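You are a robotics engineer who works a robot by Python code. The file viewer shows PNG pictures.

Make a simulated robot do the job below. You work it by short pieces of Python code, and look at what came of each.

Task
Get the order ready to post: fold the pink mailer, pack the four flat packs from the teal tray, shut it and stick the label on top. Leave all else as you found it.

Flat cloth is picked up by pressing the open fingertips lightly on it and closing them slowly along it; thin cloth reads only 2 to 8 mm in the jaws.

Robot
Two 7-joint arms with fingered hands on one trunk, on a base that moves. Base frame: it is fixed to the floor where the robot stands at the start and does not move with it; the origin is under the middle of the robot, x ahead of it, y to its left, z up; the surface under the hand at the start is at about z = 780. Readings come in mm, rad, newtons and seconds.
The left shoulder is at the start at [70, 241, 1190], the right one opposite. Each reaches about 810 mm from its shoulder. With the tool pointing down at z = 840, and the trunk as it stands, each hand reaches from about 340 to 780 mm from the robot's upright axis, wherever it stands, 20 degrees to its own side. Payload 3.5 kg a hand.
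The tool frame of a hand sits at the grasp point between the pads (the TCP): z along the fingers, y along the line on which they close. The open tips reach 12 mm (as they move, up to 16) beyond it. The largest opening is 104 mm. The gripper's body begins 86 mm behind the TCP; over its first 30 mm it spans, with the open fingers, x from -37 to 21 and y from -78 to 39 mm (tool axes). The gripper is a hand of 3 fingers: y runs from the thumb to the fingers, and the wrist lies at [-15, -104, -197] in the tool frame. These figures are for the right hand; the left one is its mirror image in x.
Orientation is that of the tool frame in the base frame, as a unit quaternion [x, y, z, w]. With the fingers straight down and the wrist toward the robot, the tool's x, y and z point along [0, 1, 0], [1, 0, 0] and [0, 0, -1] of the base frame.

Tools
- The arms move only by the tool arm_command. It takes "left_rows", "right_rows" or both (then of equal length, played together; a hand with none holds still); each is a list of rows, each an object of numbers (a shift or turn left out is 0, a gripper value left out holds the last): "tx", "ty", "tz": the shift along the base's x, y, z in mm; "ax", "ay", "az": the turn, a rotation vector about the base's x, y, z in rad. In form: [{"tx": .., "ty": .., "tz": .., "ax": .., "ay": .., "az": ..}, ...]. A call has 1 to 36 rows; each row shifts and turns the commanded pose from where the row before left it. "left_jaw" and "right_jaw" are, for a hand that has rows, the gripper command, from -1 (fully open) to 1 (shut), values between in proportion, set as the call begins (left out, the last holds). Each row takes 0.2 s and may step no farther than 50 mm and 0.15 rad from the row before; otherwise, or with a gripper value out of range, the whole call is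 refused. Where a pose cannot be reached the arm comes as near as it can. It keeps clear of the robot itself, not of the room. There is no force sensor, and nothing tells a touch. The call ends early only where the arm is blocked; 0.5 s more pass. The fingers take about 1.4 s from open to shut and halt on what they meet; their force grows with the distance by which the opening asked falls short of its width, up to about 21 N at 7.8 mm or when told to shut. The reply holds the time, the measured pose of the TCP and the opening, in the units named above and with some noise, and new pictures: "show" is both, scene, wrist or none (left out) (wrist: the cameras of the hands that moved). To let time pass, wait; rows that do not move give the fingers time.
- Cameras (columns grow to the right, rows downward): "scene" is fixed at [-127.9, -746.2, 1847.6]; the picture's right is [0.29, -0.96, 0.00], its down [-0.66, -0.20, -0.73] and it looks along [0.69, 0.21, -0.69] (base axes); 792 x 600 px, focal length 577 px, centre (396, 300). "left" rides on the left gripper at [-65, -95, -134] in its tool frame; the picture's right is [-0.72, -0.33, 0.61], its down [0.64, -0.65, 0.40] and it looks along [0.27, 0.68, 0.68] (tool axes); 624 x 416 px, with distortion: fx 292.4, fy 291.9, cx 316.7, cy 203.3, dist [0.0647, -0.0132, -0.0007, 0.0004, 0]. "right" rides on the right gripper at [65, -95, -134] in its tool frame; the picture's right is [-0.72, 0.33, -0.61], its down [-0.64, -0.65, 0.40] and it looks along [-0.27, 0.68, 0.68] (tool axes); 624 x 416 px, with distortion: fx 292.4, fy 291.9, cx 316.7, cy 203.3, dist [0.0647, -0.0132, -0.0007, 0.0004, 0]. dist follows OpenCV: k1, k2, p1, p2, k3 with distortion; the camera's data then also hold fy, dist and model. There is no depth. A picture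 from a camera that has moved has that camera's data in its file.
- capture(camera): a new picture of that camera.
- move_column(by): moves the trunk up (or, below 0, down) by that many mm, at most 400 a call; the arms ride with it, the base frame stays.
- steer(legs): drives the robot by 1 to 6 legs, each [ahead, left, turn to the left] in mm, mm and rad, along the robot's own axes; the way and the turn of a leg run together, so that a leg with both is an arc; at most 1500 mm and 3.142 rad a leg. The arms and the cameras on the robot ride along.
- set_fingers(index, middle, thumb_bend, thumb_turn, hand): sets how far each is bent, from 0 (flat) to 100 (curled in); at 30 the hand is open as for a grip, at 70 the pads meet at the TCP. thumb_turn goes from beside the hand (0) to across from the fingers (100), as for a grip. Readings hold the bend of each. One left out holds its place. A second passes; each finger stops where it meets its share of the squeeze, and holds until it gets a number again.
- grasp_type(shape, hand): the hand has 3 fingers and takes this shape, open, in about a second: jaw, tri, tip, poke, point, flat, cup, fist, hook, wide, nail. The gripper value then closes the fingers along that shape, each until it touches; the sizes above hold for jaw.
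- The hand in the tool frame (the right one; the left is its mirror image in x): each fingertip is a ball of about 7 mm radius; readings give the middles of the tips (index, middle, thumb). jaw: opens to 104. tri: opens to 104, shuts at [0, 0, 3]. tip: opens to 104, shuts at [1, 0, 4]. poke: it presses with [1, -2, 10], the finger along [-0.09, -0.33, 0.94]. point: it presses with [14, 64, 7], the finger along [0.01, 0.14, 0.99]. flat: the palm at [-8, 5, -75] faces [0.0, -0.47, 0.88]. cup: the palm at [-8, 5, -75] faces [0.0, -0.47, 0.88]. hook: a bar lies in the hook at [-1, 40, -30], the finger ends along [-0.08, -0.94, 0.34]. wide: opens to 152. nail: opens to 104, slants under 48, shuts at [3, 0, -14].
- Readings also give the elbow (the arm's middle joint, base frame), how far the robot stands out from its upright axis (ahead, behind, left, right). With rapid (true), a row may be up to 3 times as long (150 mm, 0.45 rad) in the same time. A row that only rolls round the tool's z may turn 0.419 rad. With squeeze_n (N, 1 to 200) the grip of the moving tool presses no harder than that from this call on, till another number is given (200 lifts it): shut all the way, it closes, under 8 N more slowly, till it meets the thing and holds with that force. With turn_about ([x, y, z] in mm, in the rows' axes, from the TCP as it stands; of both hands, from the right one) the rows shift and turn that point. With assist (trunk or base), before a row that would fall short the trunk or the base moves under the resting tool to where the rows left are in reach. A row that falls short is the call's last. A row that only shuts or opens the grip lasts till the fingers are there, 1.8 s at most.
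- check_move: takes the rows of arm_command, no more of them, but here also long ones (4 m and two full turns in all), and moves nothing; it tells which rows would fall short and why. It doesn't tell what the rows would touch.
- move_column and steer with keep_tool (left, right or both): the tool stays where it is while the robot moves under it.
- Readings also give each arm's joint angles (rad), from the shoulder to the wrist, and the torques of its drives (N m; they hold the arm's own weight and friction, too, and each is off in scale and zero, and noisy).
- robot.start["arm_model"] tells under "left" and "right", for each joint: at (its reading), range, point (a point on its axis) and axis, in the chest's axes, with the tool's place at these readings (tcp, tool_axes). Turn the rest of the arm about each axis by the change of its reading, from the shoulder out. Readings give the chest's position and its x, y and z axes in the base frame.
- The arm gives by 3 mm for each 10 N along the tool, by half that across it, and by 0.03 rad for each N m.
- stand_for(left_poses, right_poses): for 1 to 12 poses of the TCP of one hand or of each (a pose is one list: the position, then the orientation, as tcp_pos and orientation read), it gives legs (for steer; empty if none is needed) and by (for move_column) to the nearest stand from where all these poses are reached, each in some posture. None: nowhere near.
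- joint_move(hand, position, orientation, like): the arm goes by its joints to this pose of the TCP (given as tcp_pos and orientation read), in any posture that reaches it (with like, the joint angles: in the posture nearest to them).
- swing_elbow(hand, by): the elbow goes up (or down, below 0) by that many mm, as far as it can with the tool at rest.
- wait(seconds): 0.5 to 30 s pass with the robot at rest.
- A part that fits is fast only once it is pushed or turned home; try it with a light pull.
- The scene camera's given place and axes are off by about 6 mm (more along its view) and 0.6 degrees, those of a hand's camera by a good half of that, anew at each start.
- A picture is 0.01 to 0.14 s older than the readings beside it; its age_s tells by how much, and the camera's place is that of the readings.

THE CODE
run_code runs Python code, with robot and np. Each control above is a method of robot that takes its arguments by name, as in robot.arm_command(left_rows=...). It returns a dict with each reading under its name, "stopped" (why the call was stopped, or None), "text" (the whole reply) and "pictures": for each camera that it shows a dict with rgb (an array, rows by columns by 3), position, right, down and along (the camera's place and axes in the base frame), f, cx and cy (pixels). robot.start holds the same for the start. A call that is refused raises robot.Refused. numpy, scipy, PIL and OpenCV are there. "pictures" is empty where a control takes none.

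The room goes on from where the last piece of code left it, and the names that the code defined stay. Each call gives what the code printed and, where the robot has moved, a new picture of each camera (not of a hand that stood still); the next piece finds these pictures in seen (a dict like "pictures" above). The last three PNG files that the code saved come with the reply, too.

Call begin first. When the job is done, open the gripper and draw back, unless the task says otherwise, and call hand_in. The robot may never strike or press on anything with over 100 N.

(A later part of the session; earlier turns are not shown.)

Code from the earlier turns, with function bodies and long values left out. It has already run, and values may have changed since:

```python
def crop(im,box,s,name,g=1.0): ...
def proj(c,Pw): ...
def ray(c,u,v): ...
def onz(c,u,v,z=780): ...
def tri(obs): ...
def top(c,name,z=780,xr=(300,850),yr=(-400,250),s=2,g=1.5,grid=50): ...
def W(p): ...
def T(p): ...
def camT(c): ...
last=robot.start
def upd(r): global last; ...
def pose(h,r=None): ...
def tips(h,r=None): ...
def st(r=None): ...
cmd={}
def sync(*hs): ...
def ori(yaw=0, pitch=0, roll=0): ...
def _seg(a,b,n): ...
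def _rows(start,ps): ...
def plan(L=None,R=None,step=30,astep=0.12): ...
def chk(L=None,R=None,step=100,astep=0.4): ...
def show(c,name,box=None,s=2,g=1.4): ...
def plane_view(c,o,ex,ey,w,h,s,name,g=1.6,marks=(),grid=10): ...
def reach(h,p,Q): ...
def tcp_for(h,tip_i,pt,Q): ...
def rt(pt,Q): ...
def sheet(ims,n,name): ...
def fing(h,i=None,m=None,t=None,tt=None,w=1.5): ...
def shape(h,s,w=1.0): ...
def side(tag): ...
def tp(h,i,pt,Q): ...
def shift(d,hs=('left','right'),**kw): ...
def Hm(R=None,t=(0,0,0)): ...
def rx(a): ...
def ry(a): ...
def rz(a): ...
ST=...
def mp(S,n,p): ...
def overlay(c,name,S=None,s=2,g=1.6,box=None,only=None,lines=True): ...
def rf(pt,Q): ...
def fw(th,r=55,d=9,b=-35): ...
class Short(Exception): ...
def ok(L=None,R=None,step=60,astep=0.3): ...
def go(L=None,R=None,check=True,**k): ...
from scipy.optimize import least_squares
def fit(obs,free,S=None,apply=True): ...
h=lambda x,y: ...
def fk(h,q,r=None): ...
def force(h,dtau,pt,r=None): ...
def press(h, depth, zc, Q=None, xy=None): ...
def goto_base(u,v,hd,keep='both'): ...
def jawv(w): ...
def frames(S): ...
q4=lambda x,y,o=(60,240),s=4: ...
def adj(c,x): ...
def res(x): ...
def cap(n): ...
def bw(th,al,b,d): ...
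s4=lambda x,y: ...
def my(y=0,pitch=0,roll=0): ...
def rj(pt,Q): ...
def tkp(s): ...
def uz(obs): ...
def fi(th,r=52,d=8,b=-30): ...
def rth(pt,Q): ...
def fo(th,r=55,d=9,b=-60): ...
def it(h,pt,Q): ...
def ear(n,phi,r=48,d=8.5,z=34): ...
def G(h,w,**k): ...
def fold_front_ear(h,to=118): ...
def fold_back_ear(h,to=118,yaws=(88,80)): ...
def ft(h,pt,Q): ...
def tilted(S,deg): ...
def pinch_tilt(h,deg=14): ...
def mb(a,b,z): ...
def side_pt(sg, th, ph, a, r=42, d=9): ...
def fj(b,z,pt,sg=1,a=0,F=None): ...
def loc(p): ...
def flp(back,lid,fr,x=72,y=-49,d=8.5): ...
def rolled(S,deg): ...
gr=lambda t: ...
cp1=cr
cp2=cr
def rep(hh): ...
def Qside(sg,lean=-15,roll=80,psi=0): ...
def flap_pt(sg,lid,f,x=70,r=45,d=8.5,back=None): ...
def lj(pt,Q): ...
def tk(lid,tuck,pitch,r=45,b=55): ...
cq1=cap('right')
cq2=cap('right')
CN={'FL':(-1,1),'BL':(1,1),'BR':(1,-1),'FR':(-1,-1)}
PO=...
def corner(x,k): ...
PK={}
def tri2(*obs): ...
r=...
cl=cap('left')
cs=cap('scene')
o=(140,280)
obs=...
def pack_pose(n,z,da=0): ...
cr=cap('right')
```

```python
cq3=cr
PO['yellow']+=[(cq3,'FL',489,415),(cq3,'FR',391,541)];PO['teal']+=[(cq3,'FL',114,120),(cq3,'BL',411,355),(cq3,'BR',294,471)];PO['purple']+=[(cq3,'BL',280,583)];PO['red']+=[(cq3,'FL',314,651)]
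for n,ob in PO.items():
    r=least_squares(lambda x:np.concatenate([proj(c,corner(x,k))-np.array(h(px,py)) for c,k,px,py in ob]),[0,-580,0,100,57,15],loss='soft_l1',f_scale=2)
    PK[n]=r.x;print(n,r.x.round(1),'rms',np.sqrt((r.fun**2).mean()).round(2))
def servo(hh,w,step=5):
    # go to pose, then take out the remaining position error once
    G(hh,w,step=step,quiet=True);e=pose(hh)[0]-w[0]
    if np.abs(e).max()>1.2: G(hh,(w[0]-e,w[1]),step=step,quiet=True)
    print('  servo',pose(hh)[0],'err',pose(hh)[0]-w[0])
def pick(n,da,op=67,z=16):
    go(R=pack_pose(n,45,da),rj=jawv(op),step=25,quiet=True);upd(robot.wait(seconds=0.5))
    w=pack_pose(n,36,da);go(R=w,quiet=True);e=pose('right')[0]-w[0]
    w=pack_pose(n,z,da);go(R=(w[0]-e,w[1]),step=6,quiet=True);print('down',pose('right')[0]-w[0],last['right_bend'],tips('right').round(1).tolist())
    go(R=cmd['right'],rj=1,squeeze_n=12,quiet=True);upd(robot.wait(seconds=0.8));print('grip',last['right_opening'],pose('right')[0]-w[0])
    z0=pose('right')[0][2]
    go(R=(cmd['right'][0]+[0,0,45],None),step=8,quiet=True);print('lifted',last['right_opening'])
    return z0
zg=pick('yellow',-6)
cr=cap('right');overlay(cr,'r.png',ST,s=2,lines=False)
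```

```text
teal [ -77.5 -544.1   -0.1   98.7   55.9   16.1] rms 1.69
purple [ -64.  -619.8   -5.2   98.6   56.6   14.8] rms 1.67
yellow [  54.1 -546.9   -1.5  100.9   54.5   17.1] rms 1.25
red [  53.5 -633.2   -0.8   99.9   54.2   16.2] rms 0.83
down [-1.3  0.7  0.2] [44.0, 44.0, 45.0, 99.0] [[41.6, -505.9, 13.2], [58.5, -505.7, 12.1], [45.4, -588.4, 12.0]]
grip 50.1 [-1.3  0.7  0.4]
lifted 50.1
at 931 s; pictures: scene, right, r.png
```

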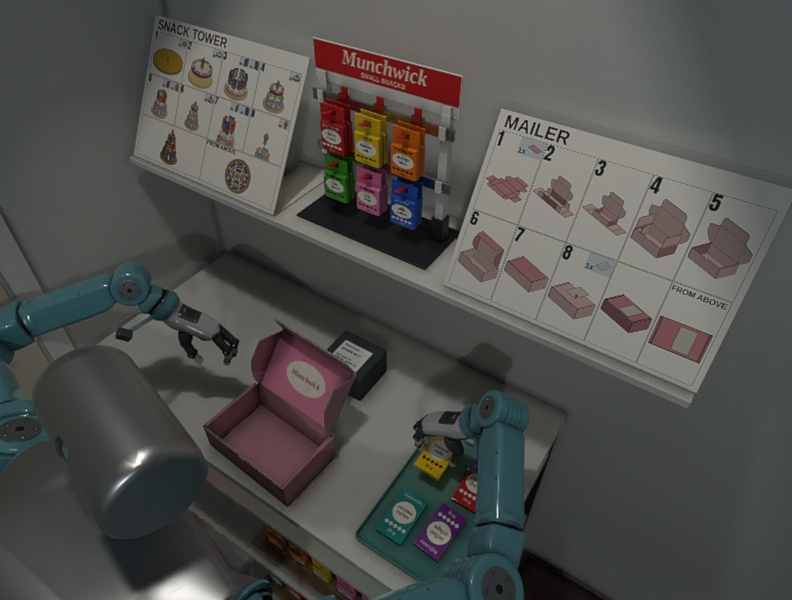

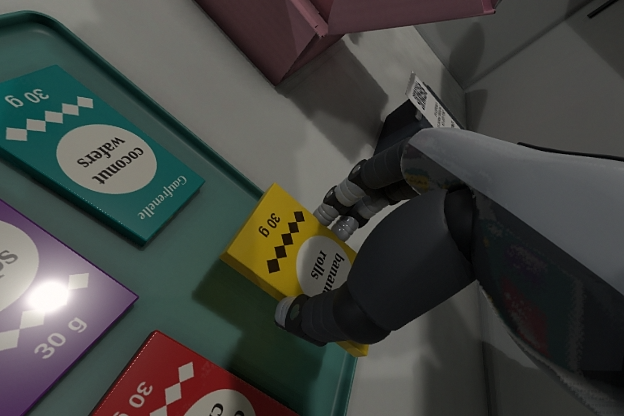

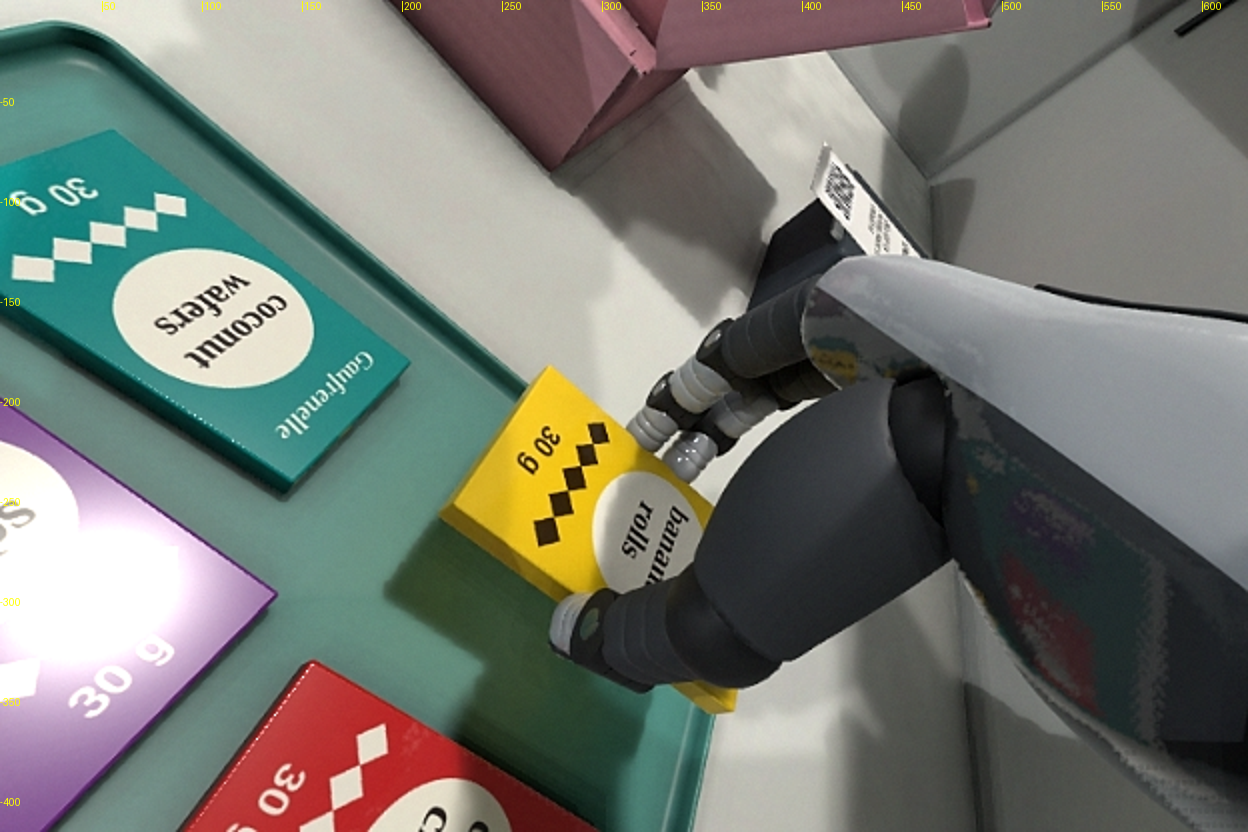

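```python
def place(b,z,da,a=5,op=66):
    ta=a+da;Q=my(90)
    p=cmd['right'][0].copy();p[2]=110
    go(R=[(p,None),(mb(ta-25,-200,110),Q),(mb(ta-25,-70,110),Q),(mb(ta,b,100),Q)],step=25,quiet=True)
    w=(mb(ta,b,z+14),Q);go(R=w,step=12,quiet=True);e=pose('right')[0]-w[0]
    go(R=(mb(ta,b,z)-e,Q),step=4,quiet=True);print('set',loc(pose('right')[0]),last['right_opening'])
    go(R=cmd['right'],rj=jawv(op),quiet=True);upd(robot.wait(seconds=0.8));print('open',last['right_opening'])
    go(R=(mb(ta,b,110),Q),step=12,quiet=True)
    go(R=[(mb(-20,-200,115),Q)],step=25,quiet=True)
place(44,zg-0.5,-7)
cl=cap('left');overlay(cl,'l.png',ST,s=2,lines=False)
```

```text
set [-2.3 43.3 15.8] 50.1
open 66.8
at 945 s; pictures: scene, right, l.png
```

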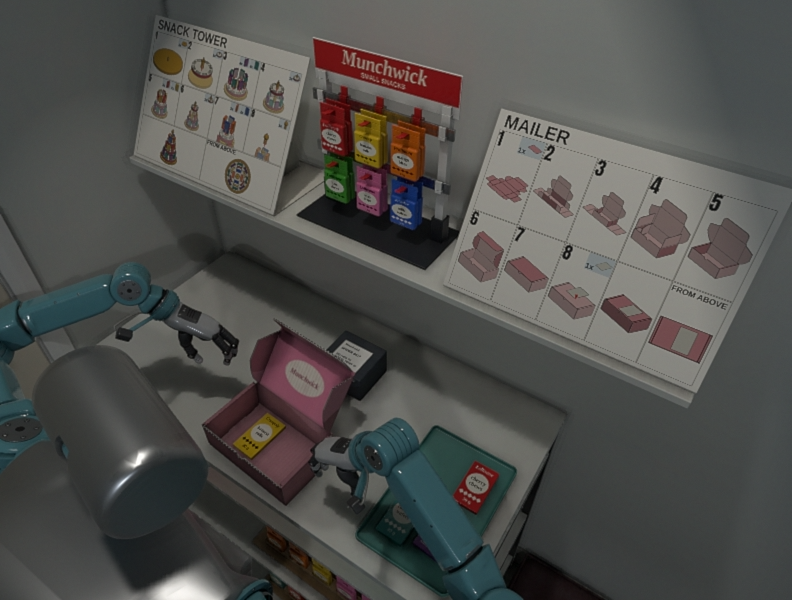

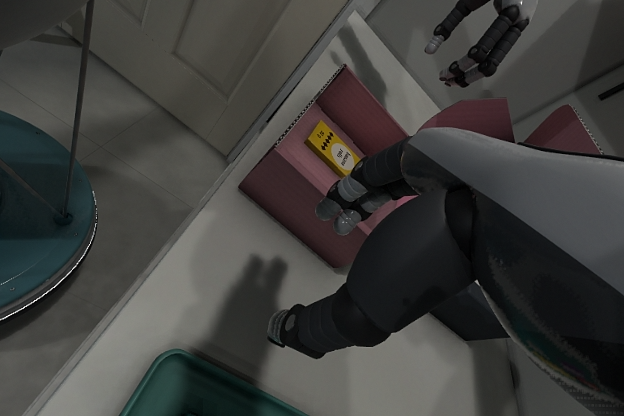

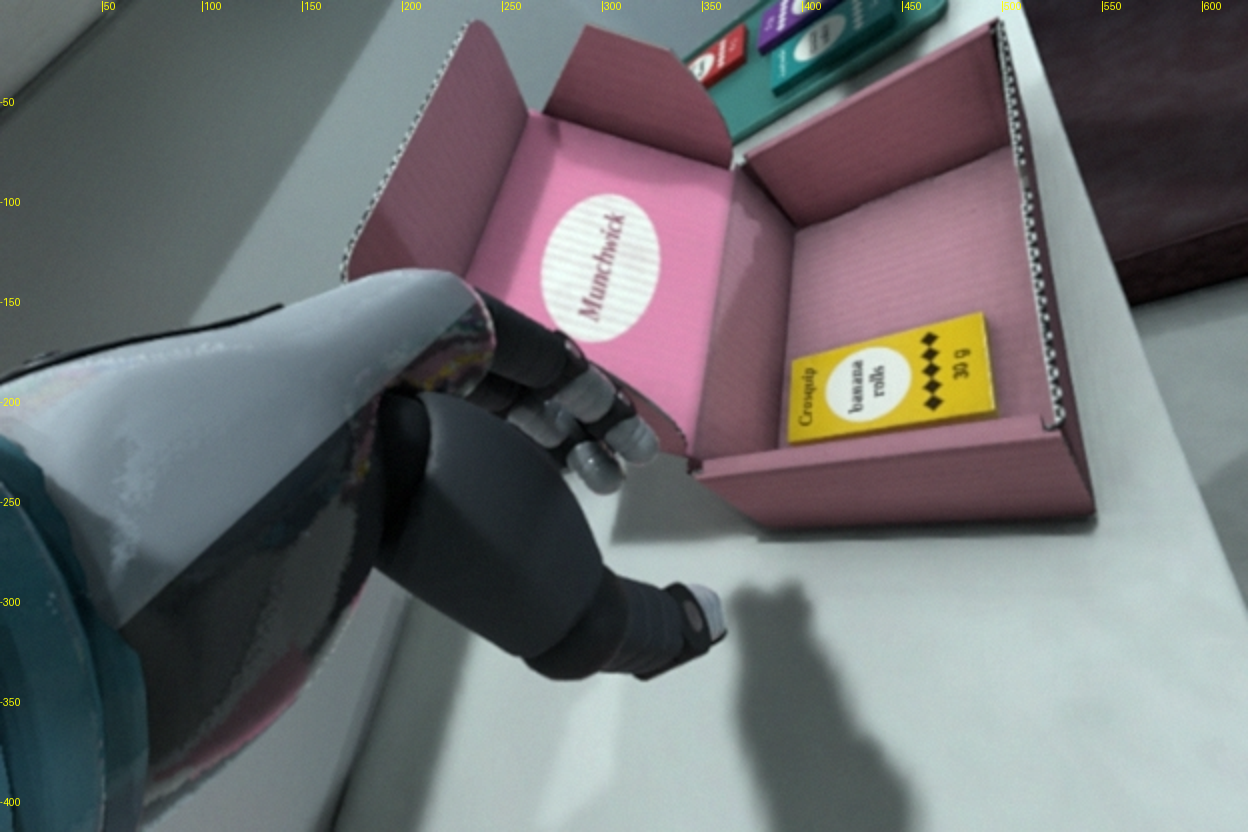

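```python
obs=[(cl,'front',(-71.5,111.5),h(1062,424)),(cl,'front',(-71.5,-111.5),h(1000,20)),(cl,'base',(-70.5,114),h(1095,515)),(cl,'base',(70.5,114),h(762,530)),(cl,'back',(71,-111.5),h(735,156)),(cl,'back',(71,111.5),h(692,466)),(cl,'base',(68,-105,1.5),h(796,228))]
fit(obs,['u','v','yaw'])
for px in [(792,362),(983,312),(997,414),(789,443)]: print(loc(onz(cl,*h(*px),15.5)))
go(R=(np.array([-20,-560,115.]),ori(90)),step=25,quiet=True)
zg=pick('red',-8)
cr=cap('right');overlay(cr,'r.png',ST,s=1.5,lines=False)
```

```text
{'u': -99.8, 'v': -234.7, 'yaw': -4.9} res [-3.1  0.7 -0.4 -1.5  0.6 -1.   2.6 -1.5  3.6  0.4  0.6  3.  -0.3  2.1]
[55.1 17.4 15.5]
[-43.4  15.8  15.5]
[-44.8  72.4  15.5]
[53.1 71.6 15.5]
down [0.7 0.7 1. ] [44.0, 44.0, 44.0, 99.0] [[40.4, -591.7, 13.5], [58.0, -591.3, 12.9], [44.3, -674.0, 13.5]]
grip 49.3 [0.6 0.5 0.9]
lifted 49.3
at 956 s; pictures: scene, right, r.png
```

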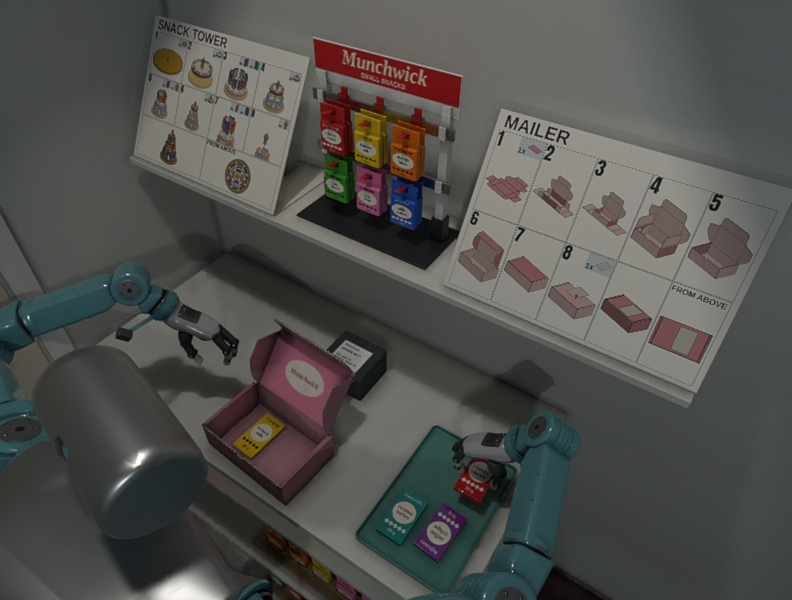

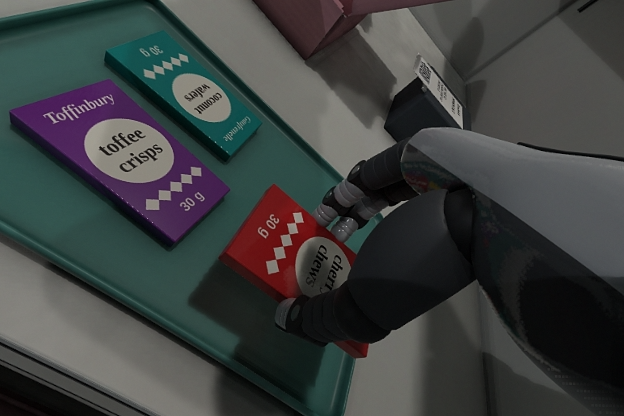

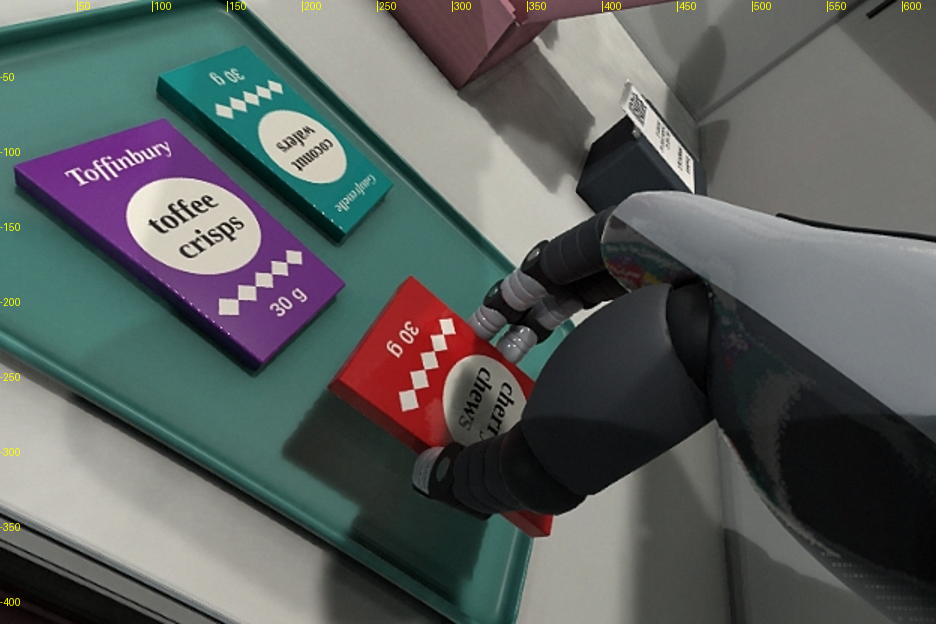

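```python
cq4=cr
PO['teal']+=[(cq4,'FL',247*4/3,46*4/3),(cq4,'BL',393*4/3,183*4/3),(cq4,'BR',346*4/3,233*4/3),(cq4,'FR',158*4/3,77*4/3)];PO['purple']+=[(cq4,'FL',164*4/3,119*4/3),(cq4,'BL',345*4/3,285*4/3),(cq4,'BR',262*4/3,363*4/3),(cq4,'FR',15*4/3,165*4/3)]
for n in ('teal','purple'):
    r=least_squares(lambda x:np.concatenate([proj(c,corner(x,k))-np.array(h(px,py)) for c,k,px,py in PO[n]]),[0,-580,0,100,57,15],loss='soft_l1',f_scale=2)
    PK[n]=r.x;print(n,r.x.round(1),'rms',np.sqrt((r.fun**2).mean()).round(2))
place(-37,zg-0.7,-7,op=62)
cl=cap('left');overlay(cl,'l.png',ST,s=1.5)
go(R=pack_pose('purple',110,8),step=25,quiet=True)
go(R=pack_pose('purple',40,8),rj=jawv(64),step=15,quiet=True);upd(robot.wait(seconds=0.6))
print(tips('right'),last['right_opening'],[corner(PK['teal'],k) for k in ('FR','BR')],[corner(PK['purple'],k) for k in ('FL','BL','FR','BR')])
cr=cap('right');overlay(cr,'r.png',ST,s=1.5,lines=False)
```

```text
teal [ -77.8 -544.4   -0.2   98.4   55.6   17. ] rms 1.66
purple [ -64.8 -620.1   -5.    98.6   55.1   17.8] rms 1.76
set [ -1.1 -38.3  16.3] 49.7
open 61.4
[[ -60.3 -578.8   34.6]
 [ -43.4 -580.4   35.3]
 [ -60.9 -659.2   35.9]] 62.7 [array([-127.1, -572. ,   17. ]), array([ -28.7, -572.4,   17. ])] [array([-111.5, -588.3,   17.8]), array([ -13.3, -597. ,   17.8]), array([-116.3, -643.2,   17.8]), array([ -18.1, -651.8,   17.8])]
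at 974 s; pictures: scene, right, l.png, r.png
```

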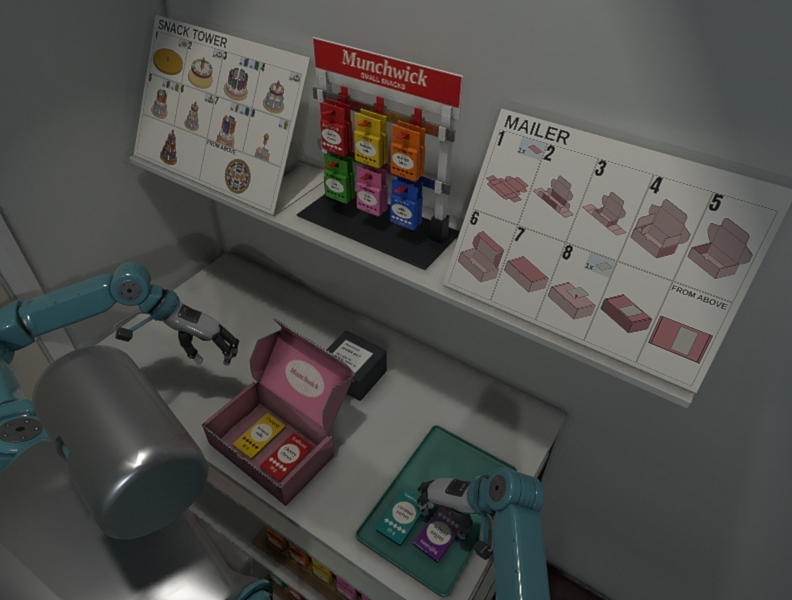

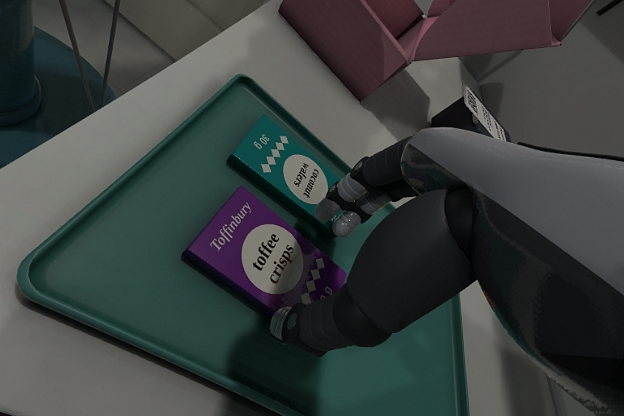

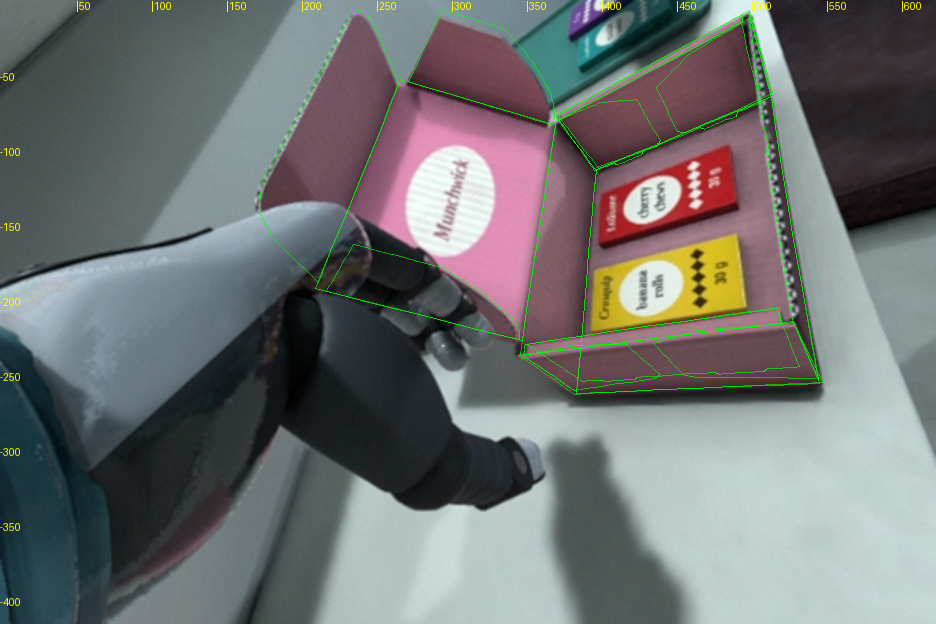

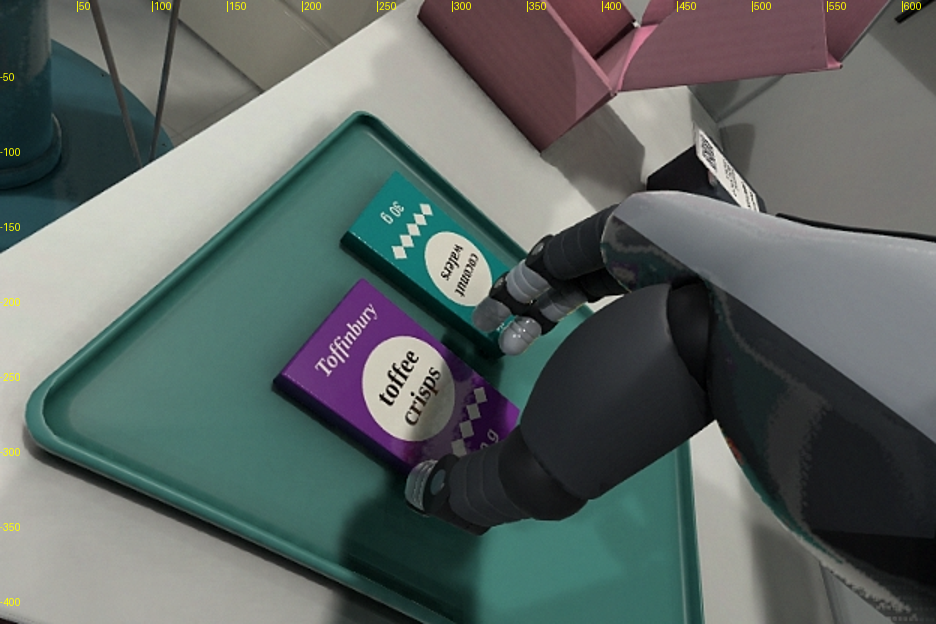

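```python
PK['purple'][1]-=1.0
zg=pick('purple',8,op=64)
cr=cap('right');overlay(cr,'r.png',ST,s=1.5,lines=False)
if 45<last['right_opening']<58:
    place(43,zg+12.5,9,op=63)
cl=cap('left');overlay(cl,'l.png',ST,s=1.5,lines=False)
```

```text
down [-0.2 -1.6 -0.5] [46.0, 46.0, 46.0, 99.0] [[-60.2, -583.7, 10.8], [-43.2, -585.3, 11.4], [-60.9, -664.0, 11.9]]
grip 49.9 [-0.1 -1.5 -0.3]
lifted 49.9
set [13.9 43.6 27.2] 49.8
open 63.3
at 994 s; pictures: scene, right, r.png, l.png
```

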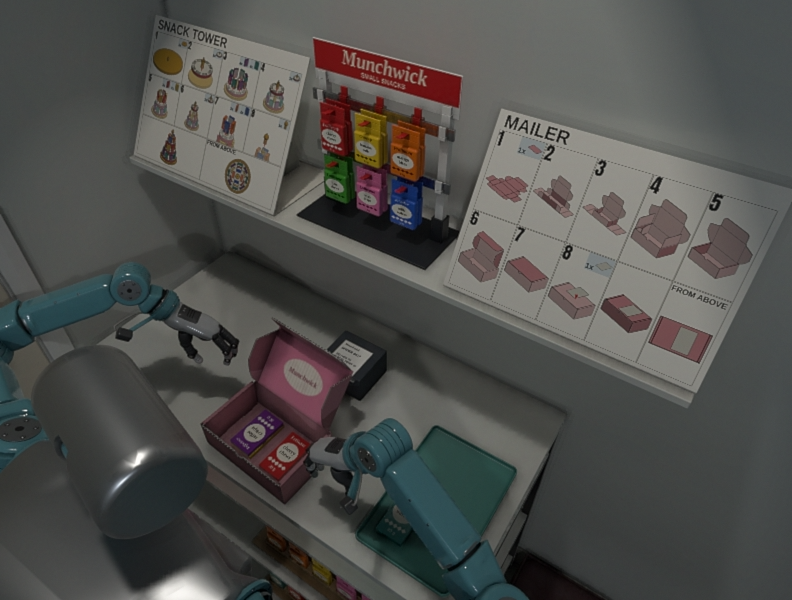

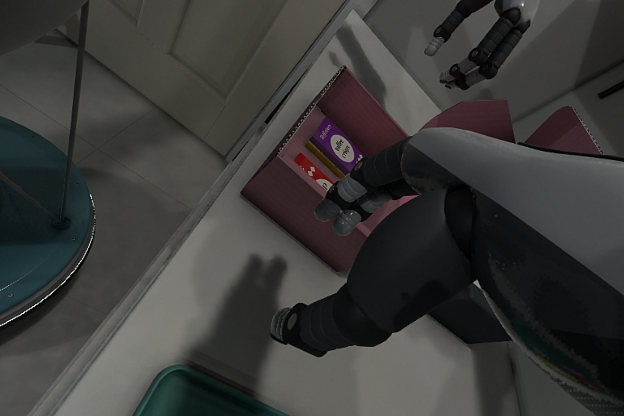

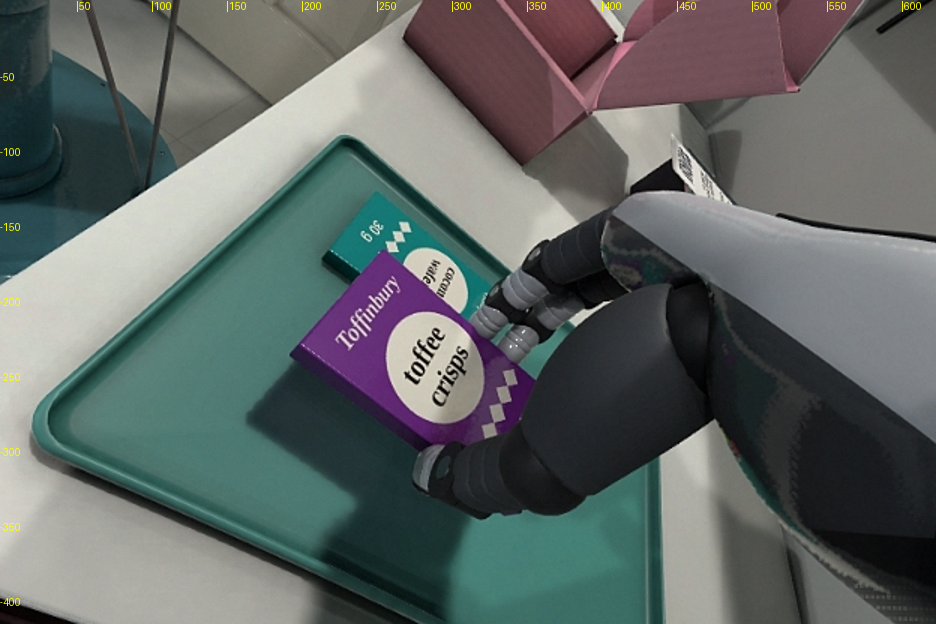

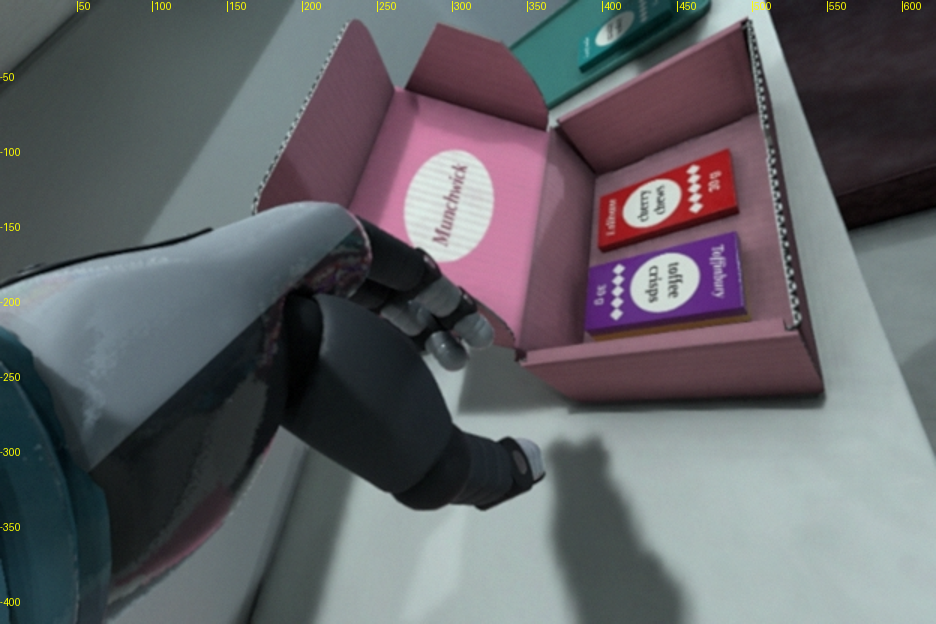

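```python
k15=lambda x,y:(x/1.5-.5,y/1.5-.5)
obs=[(cl,'front',(-71.5,111.5),k15(798,325)),(cl,'front',(-71.5,-111.5),k15(748,19)),(cl,'base',(-70.5,114),k15(824,392)),(cl,'base',(70.5,114),k15(570,401)),(cl,'back',(71,-111.5),k15(552,123)),(cl,'back',(71,111.5),k15(519,356)),(cl,'base',(68,-105,1.5),k15(597,176))]
fit(obs,['u','v','yaw'])
rc=np.array([loc(onz(cl,*k15(*px),16)) for px in [(601,193),(731,149),(738,208),(599,247)]]);print(rc,rc.mean(0))
print(np.array([loc(onz(cl,*k15(*px),29)) for px in [(589,268),(737,232),(745,311),(584,333)]]))
go(R=pack_pose('teal',110,0),step=25,quiet=True)
zg=pick('teal',0,op=66)
if 45<last['right_opening']<58:
    place(float(rc.mean(0)[1]),zg+12.5,1,a=float(rc.mean(0)[0]),op=62)
cl=cap('left');overlay(cl,'l.png',ST,s=2)
```

```text
{'u': -99.2, 'v': -231.1, 'yaw': -4.5} res [-2.4  0.5 -0.2 -1.4  0.4 -0.8  3.7 -0.2  2.  -0.9  0.4  2.7 -1.2  1.3]
[[ 53.5 -68.5  16. ]
 [-45.1 -63.1  16. ]
 [-45.6  -8.1  16. ]
 [ 51.7  -9.5  16. ]] [  3.6 -37.3  16. ]
[[ 51.7  19.2  29. ]
 [-46.1  21.3  29. ]
 [-45.8  76.6  29. ]
 [ 51.8  74.8  29. ]]
down [0.2 0.7 0.1] [45.0, 44.0, 45.0, 100.0] [[-83.9, -503.8, 12.4], [-66.2, -504.5, 12.0], [-77.6, -583.3, 12.2]]
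grip 49.9 [0.  0.6 0.1]
lifted 49.4
set [  5.4 -36.1  29.1] 49.4
open 62.6
at 1015 s; pictures: scene, right, l.png
```

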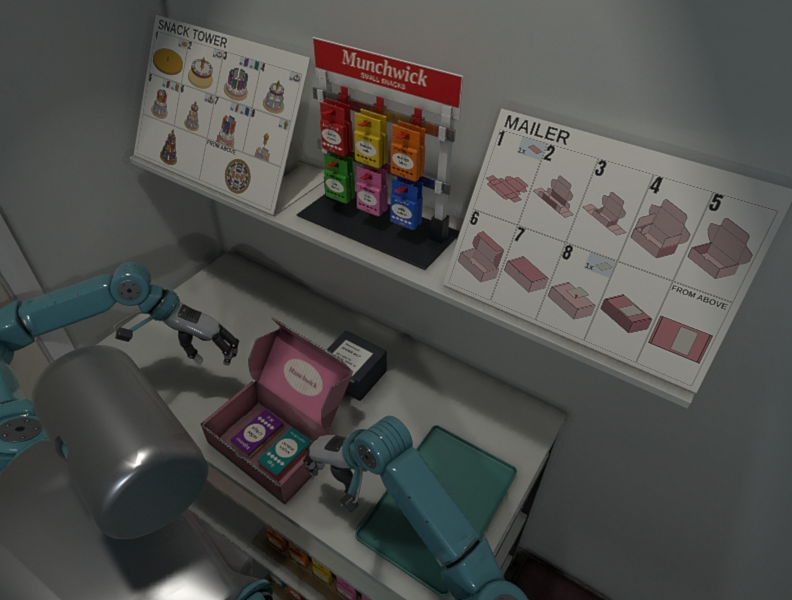

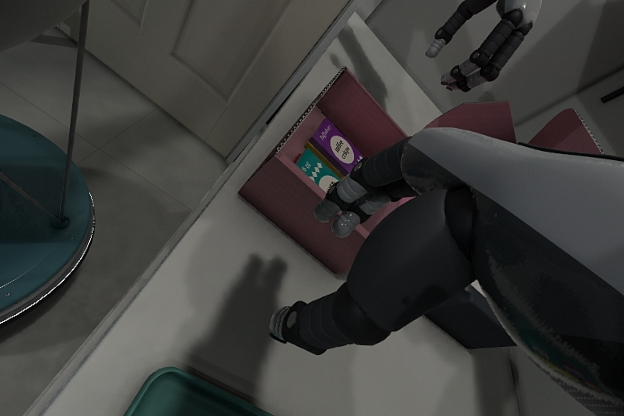

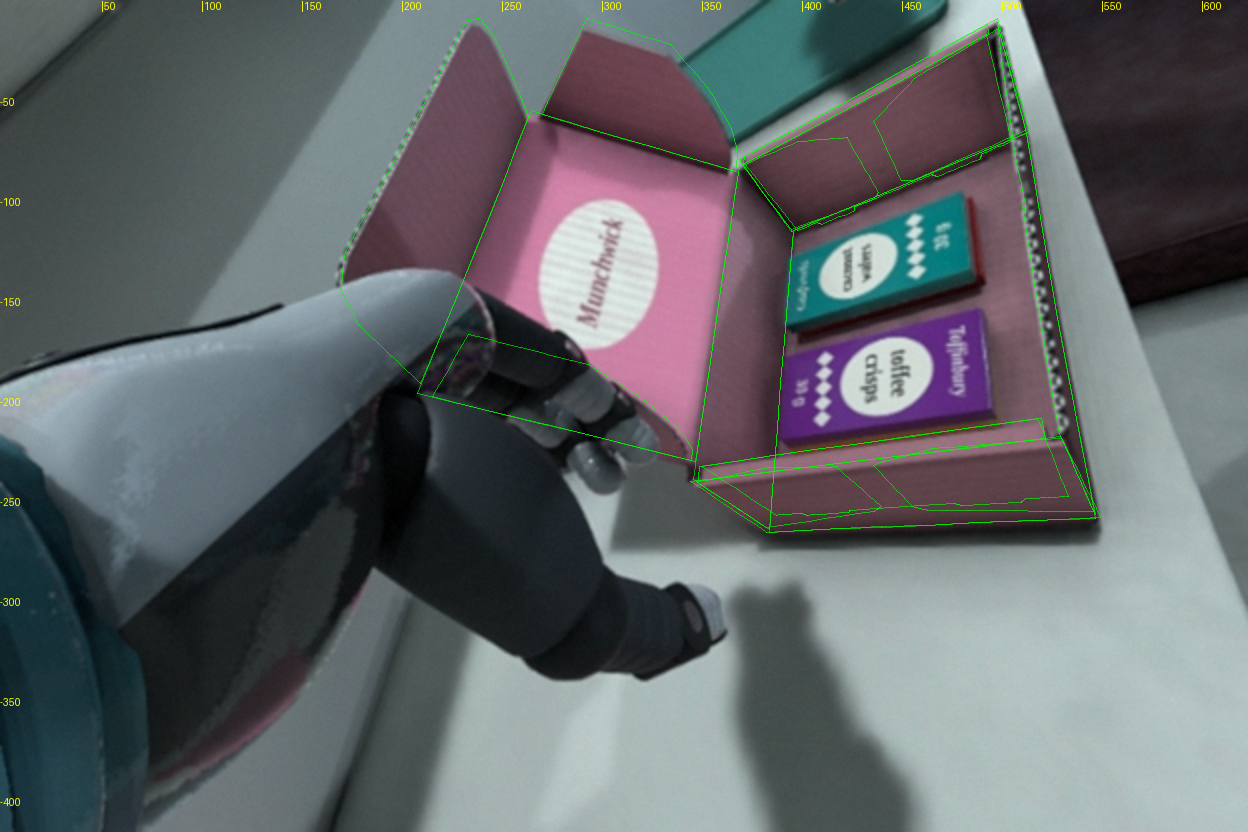

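```python
ST.update(fr=92)
go(R=(np.array([-110,-440,230.]),ori(45)),step=25,rj=-1,squeeze_n=200,quiet=True)
goto_base(-600,-305,0)
go(L=cmd['left'],lj=jawv(55),squeeze_n=200,quiet=True);upd(robot.wait(seconds=1))
tl=np.array(last['left_fingertips']);FL=(tl[0]+tl[1])/2;print(tl)
Qh=my(-90,pitch=42)
def hl(a,b,z): return (mb(a,b,z)-Qh.apply(FL),Qh)
print(reach('left',*hl(-5,113,82)),ok(L=[hl(-5,140,150),hl(-5,113,82)]))
go(L=[hl(-5,140,150),hl(-5,113,97)],step=20)
st();print([loc(t) for t in tips('left')])
go(R=(mb(-40,-130,190),my(55,pitch=10)),step=25)
cl=cap('left');cr=cap('right');cs=cap('scene')
overlay(cl,'l.png',ST,s=2)
overlay(cr,'r.png',ST,s=2)
overlay(cs,'s.png',ST,s=4,box=(120,280,420,520))
```

```text
base None [-605.1 -299.1] 0.0 elbows [-344.3  192.3  278.8] [-278.9 -734.6  270.6]
[[ -5.2  33.7   3.6]
 [ 11.2  35.1   3.9]
 [  0.1 -34.6   3. ]]
(508, array([-64.7, 117.5, 138.6])) []
  left at [-96.5 -92.1  77.5] err [-0.4 -2.3  0.7] rot [-0.   0.3 -0.2] open 52.9
t 1024.5 stopped None robot [-605.3 -299. ] -15.5 chest [-523.6 -301.1  324.4]
left [-96.5 -92.1  77.5] y [-0.06, -0.74, 0.67] z [-0.06, -0.67, -0.74] jaw open 52.9 elb [-340.   154.1  182.8] q [1.02, 0.86, -0.83, 1.26, 2.48, -1.41, -1.6]
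   tips [[-103.9, -119.1, 97.4], [-87.6, -121.6, 98.1], [-94.6, -68.6, 52.1]] bend [50.0, 49.0, 52.0, 100.0]
right [-113.1 -438.6  228.6] y [0.71, 0.71, 0.0] z [0.0, 0.0, -1.0] jaw open 97.5 elb [-278.9 -734.6  270.6] q [1.51, 0.77, -0.82, 2.07, 1.38, -1.55, 0.38]
   tips [[-75.6, -393.9, 225.8], [-63.8, -404.3, 225.6], [-154.6, -479.8, 227.4]] bend [30.0, 30.0, 34.0, 97.0]
[array([-13.5, 111.3,  97.4]), array([  2.9, 110. ,  98.1]), array([ -8.2, 162.4,  52.1])]
  right at [-149.2 -358.   190.3] err [ 0.1 -0.4  0.3] rot [ 0.2 -0.  -0. ] open 97.5
at 1028 s; pictures: scene, right, left, l.png, r.png, s.png
```

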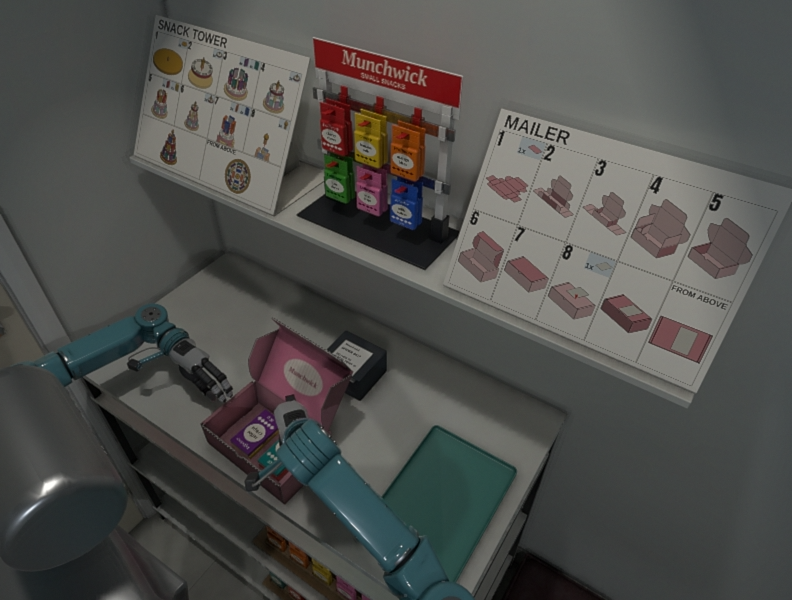

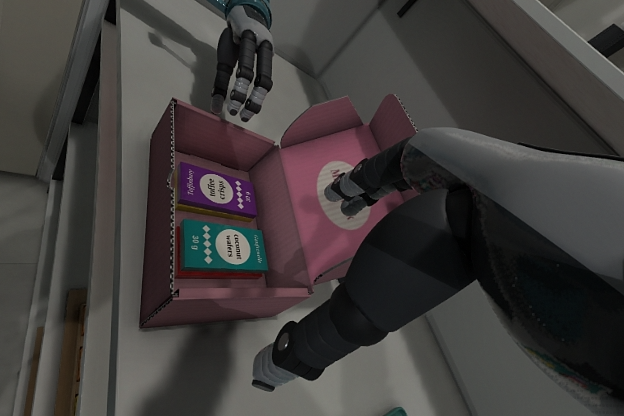

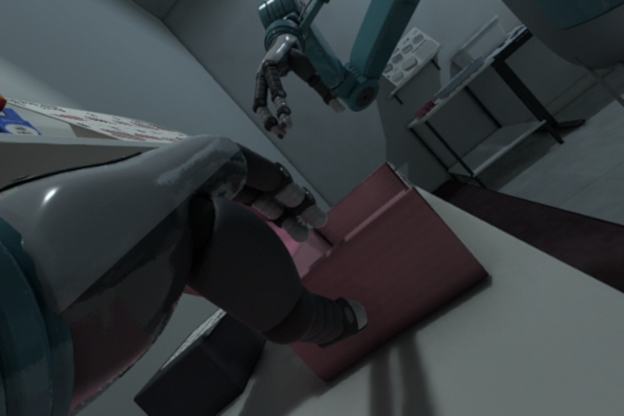

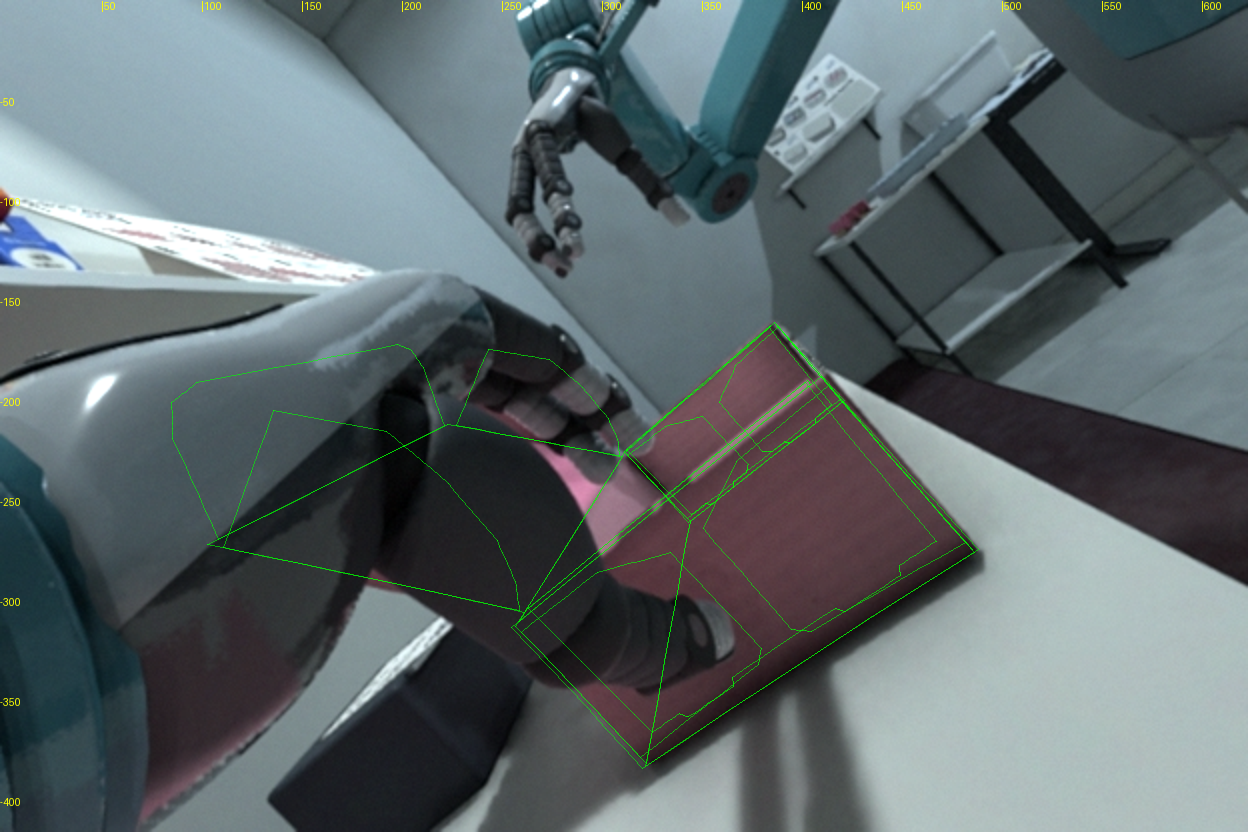

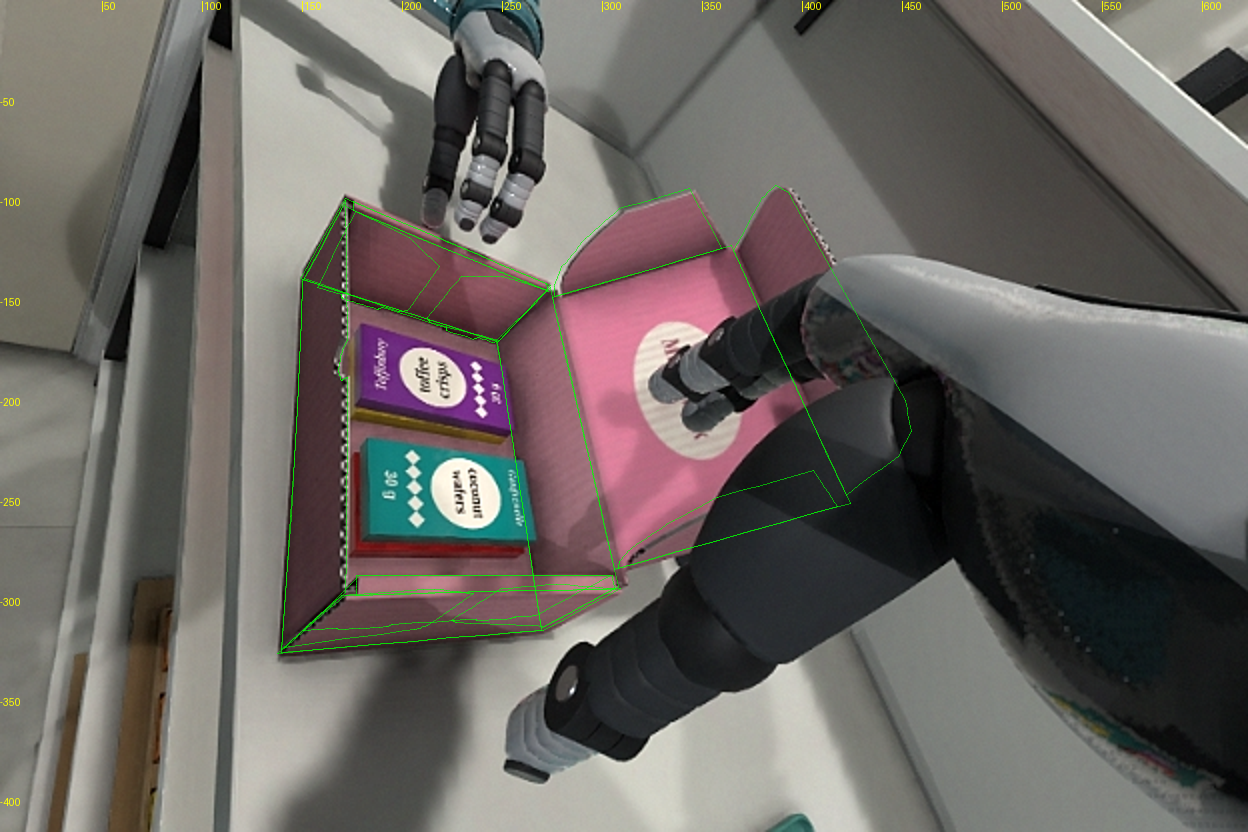

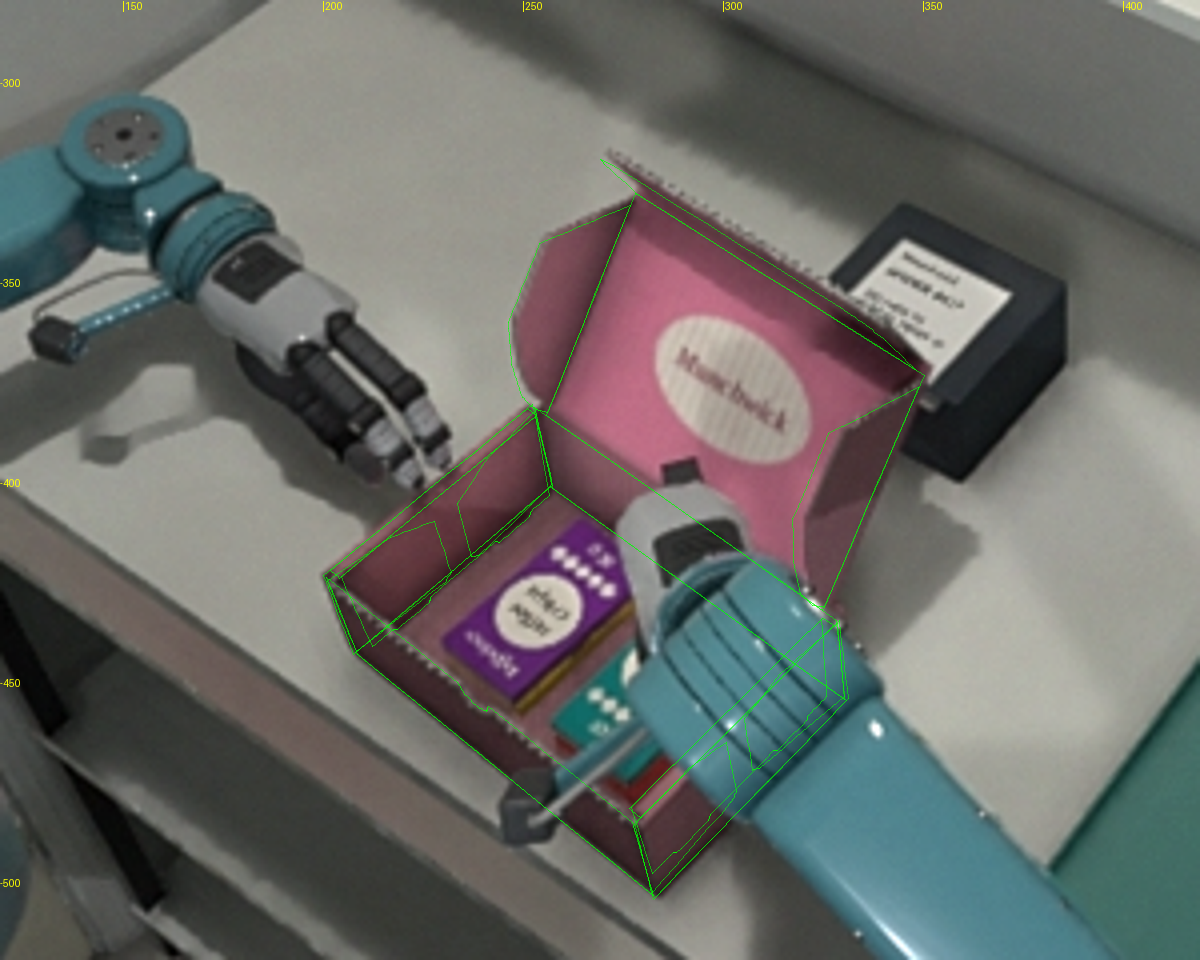

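```python
def tipmid(hh): t=tips(hh);return (t[0]+t[1])/2
e=tipmid('left')-mb(-5,113,97);w=hl(-5,113,90);go(L=(w[0]-e,w[1]),step=4,quiet=True)
print([loc(t) for t in tips('left')]);t0=np.array(last['left_joint torques'])
e2=tipmid('left')-mb(-5,113,90);e=e+e2*np.array([0.5,0.5,1])
for z in (83,77):
    w=hl(-5,113,z);go(L=(w[0]-e,w[1]),step=3.5,quiet=True)
    print(z,[loc(t) for t in tips('left')],last['left_bend'],force('left',np.array(last['left_joint torques'])-t0,tipmid('left')))
cl=cap('left');cr=cap('right')
overlay(cl,'l.png',ST,s=5,lines=False,box=(240,140,480,320))
overlay(cr,'r.png',ST,s=7,lines=False,box=(160,60,320,180))
```

```text
[array([-13.3, 115.5,  89.5]), array([  3.1, 114.2,  90.2]), array([ -8.1, 166.6,  44.2])]
83 [array([-14.4, 114.9,  82. ]), array([  2. , 113.6,  82.7]), array([ -9.2, 166. ,  36.7])] [50.0, 49.0, 52.0, 100.0] [0.  0.2 0.1]
77 [array([-14.8, 113.4,  80.8]), array([  2.6, 111.3,  80.7]), array([ -7.8, 164.9,  33.8])] [48.0, 48.0, 51.0, 100.0] [ 0.2 -1.1 -4.7]
at 1034 s; pictures: scene, left, l.png, r.png
```

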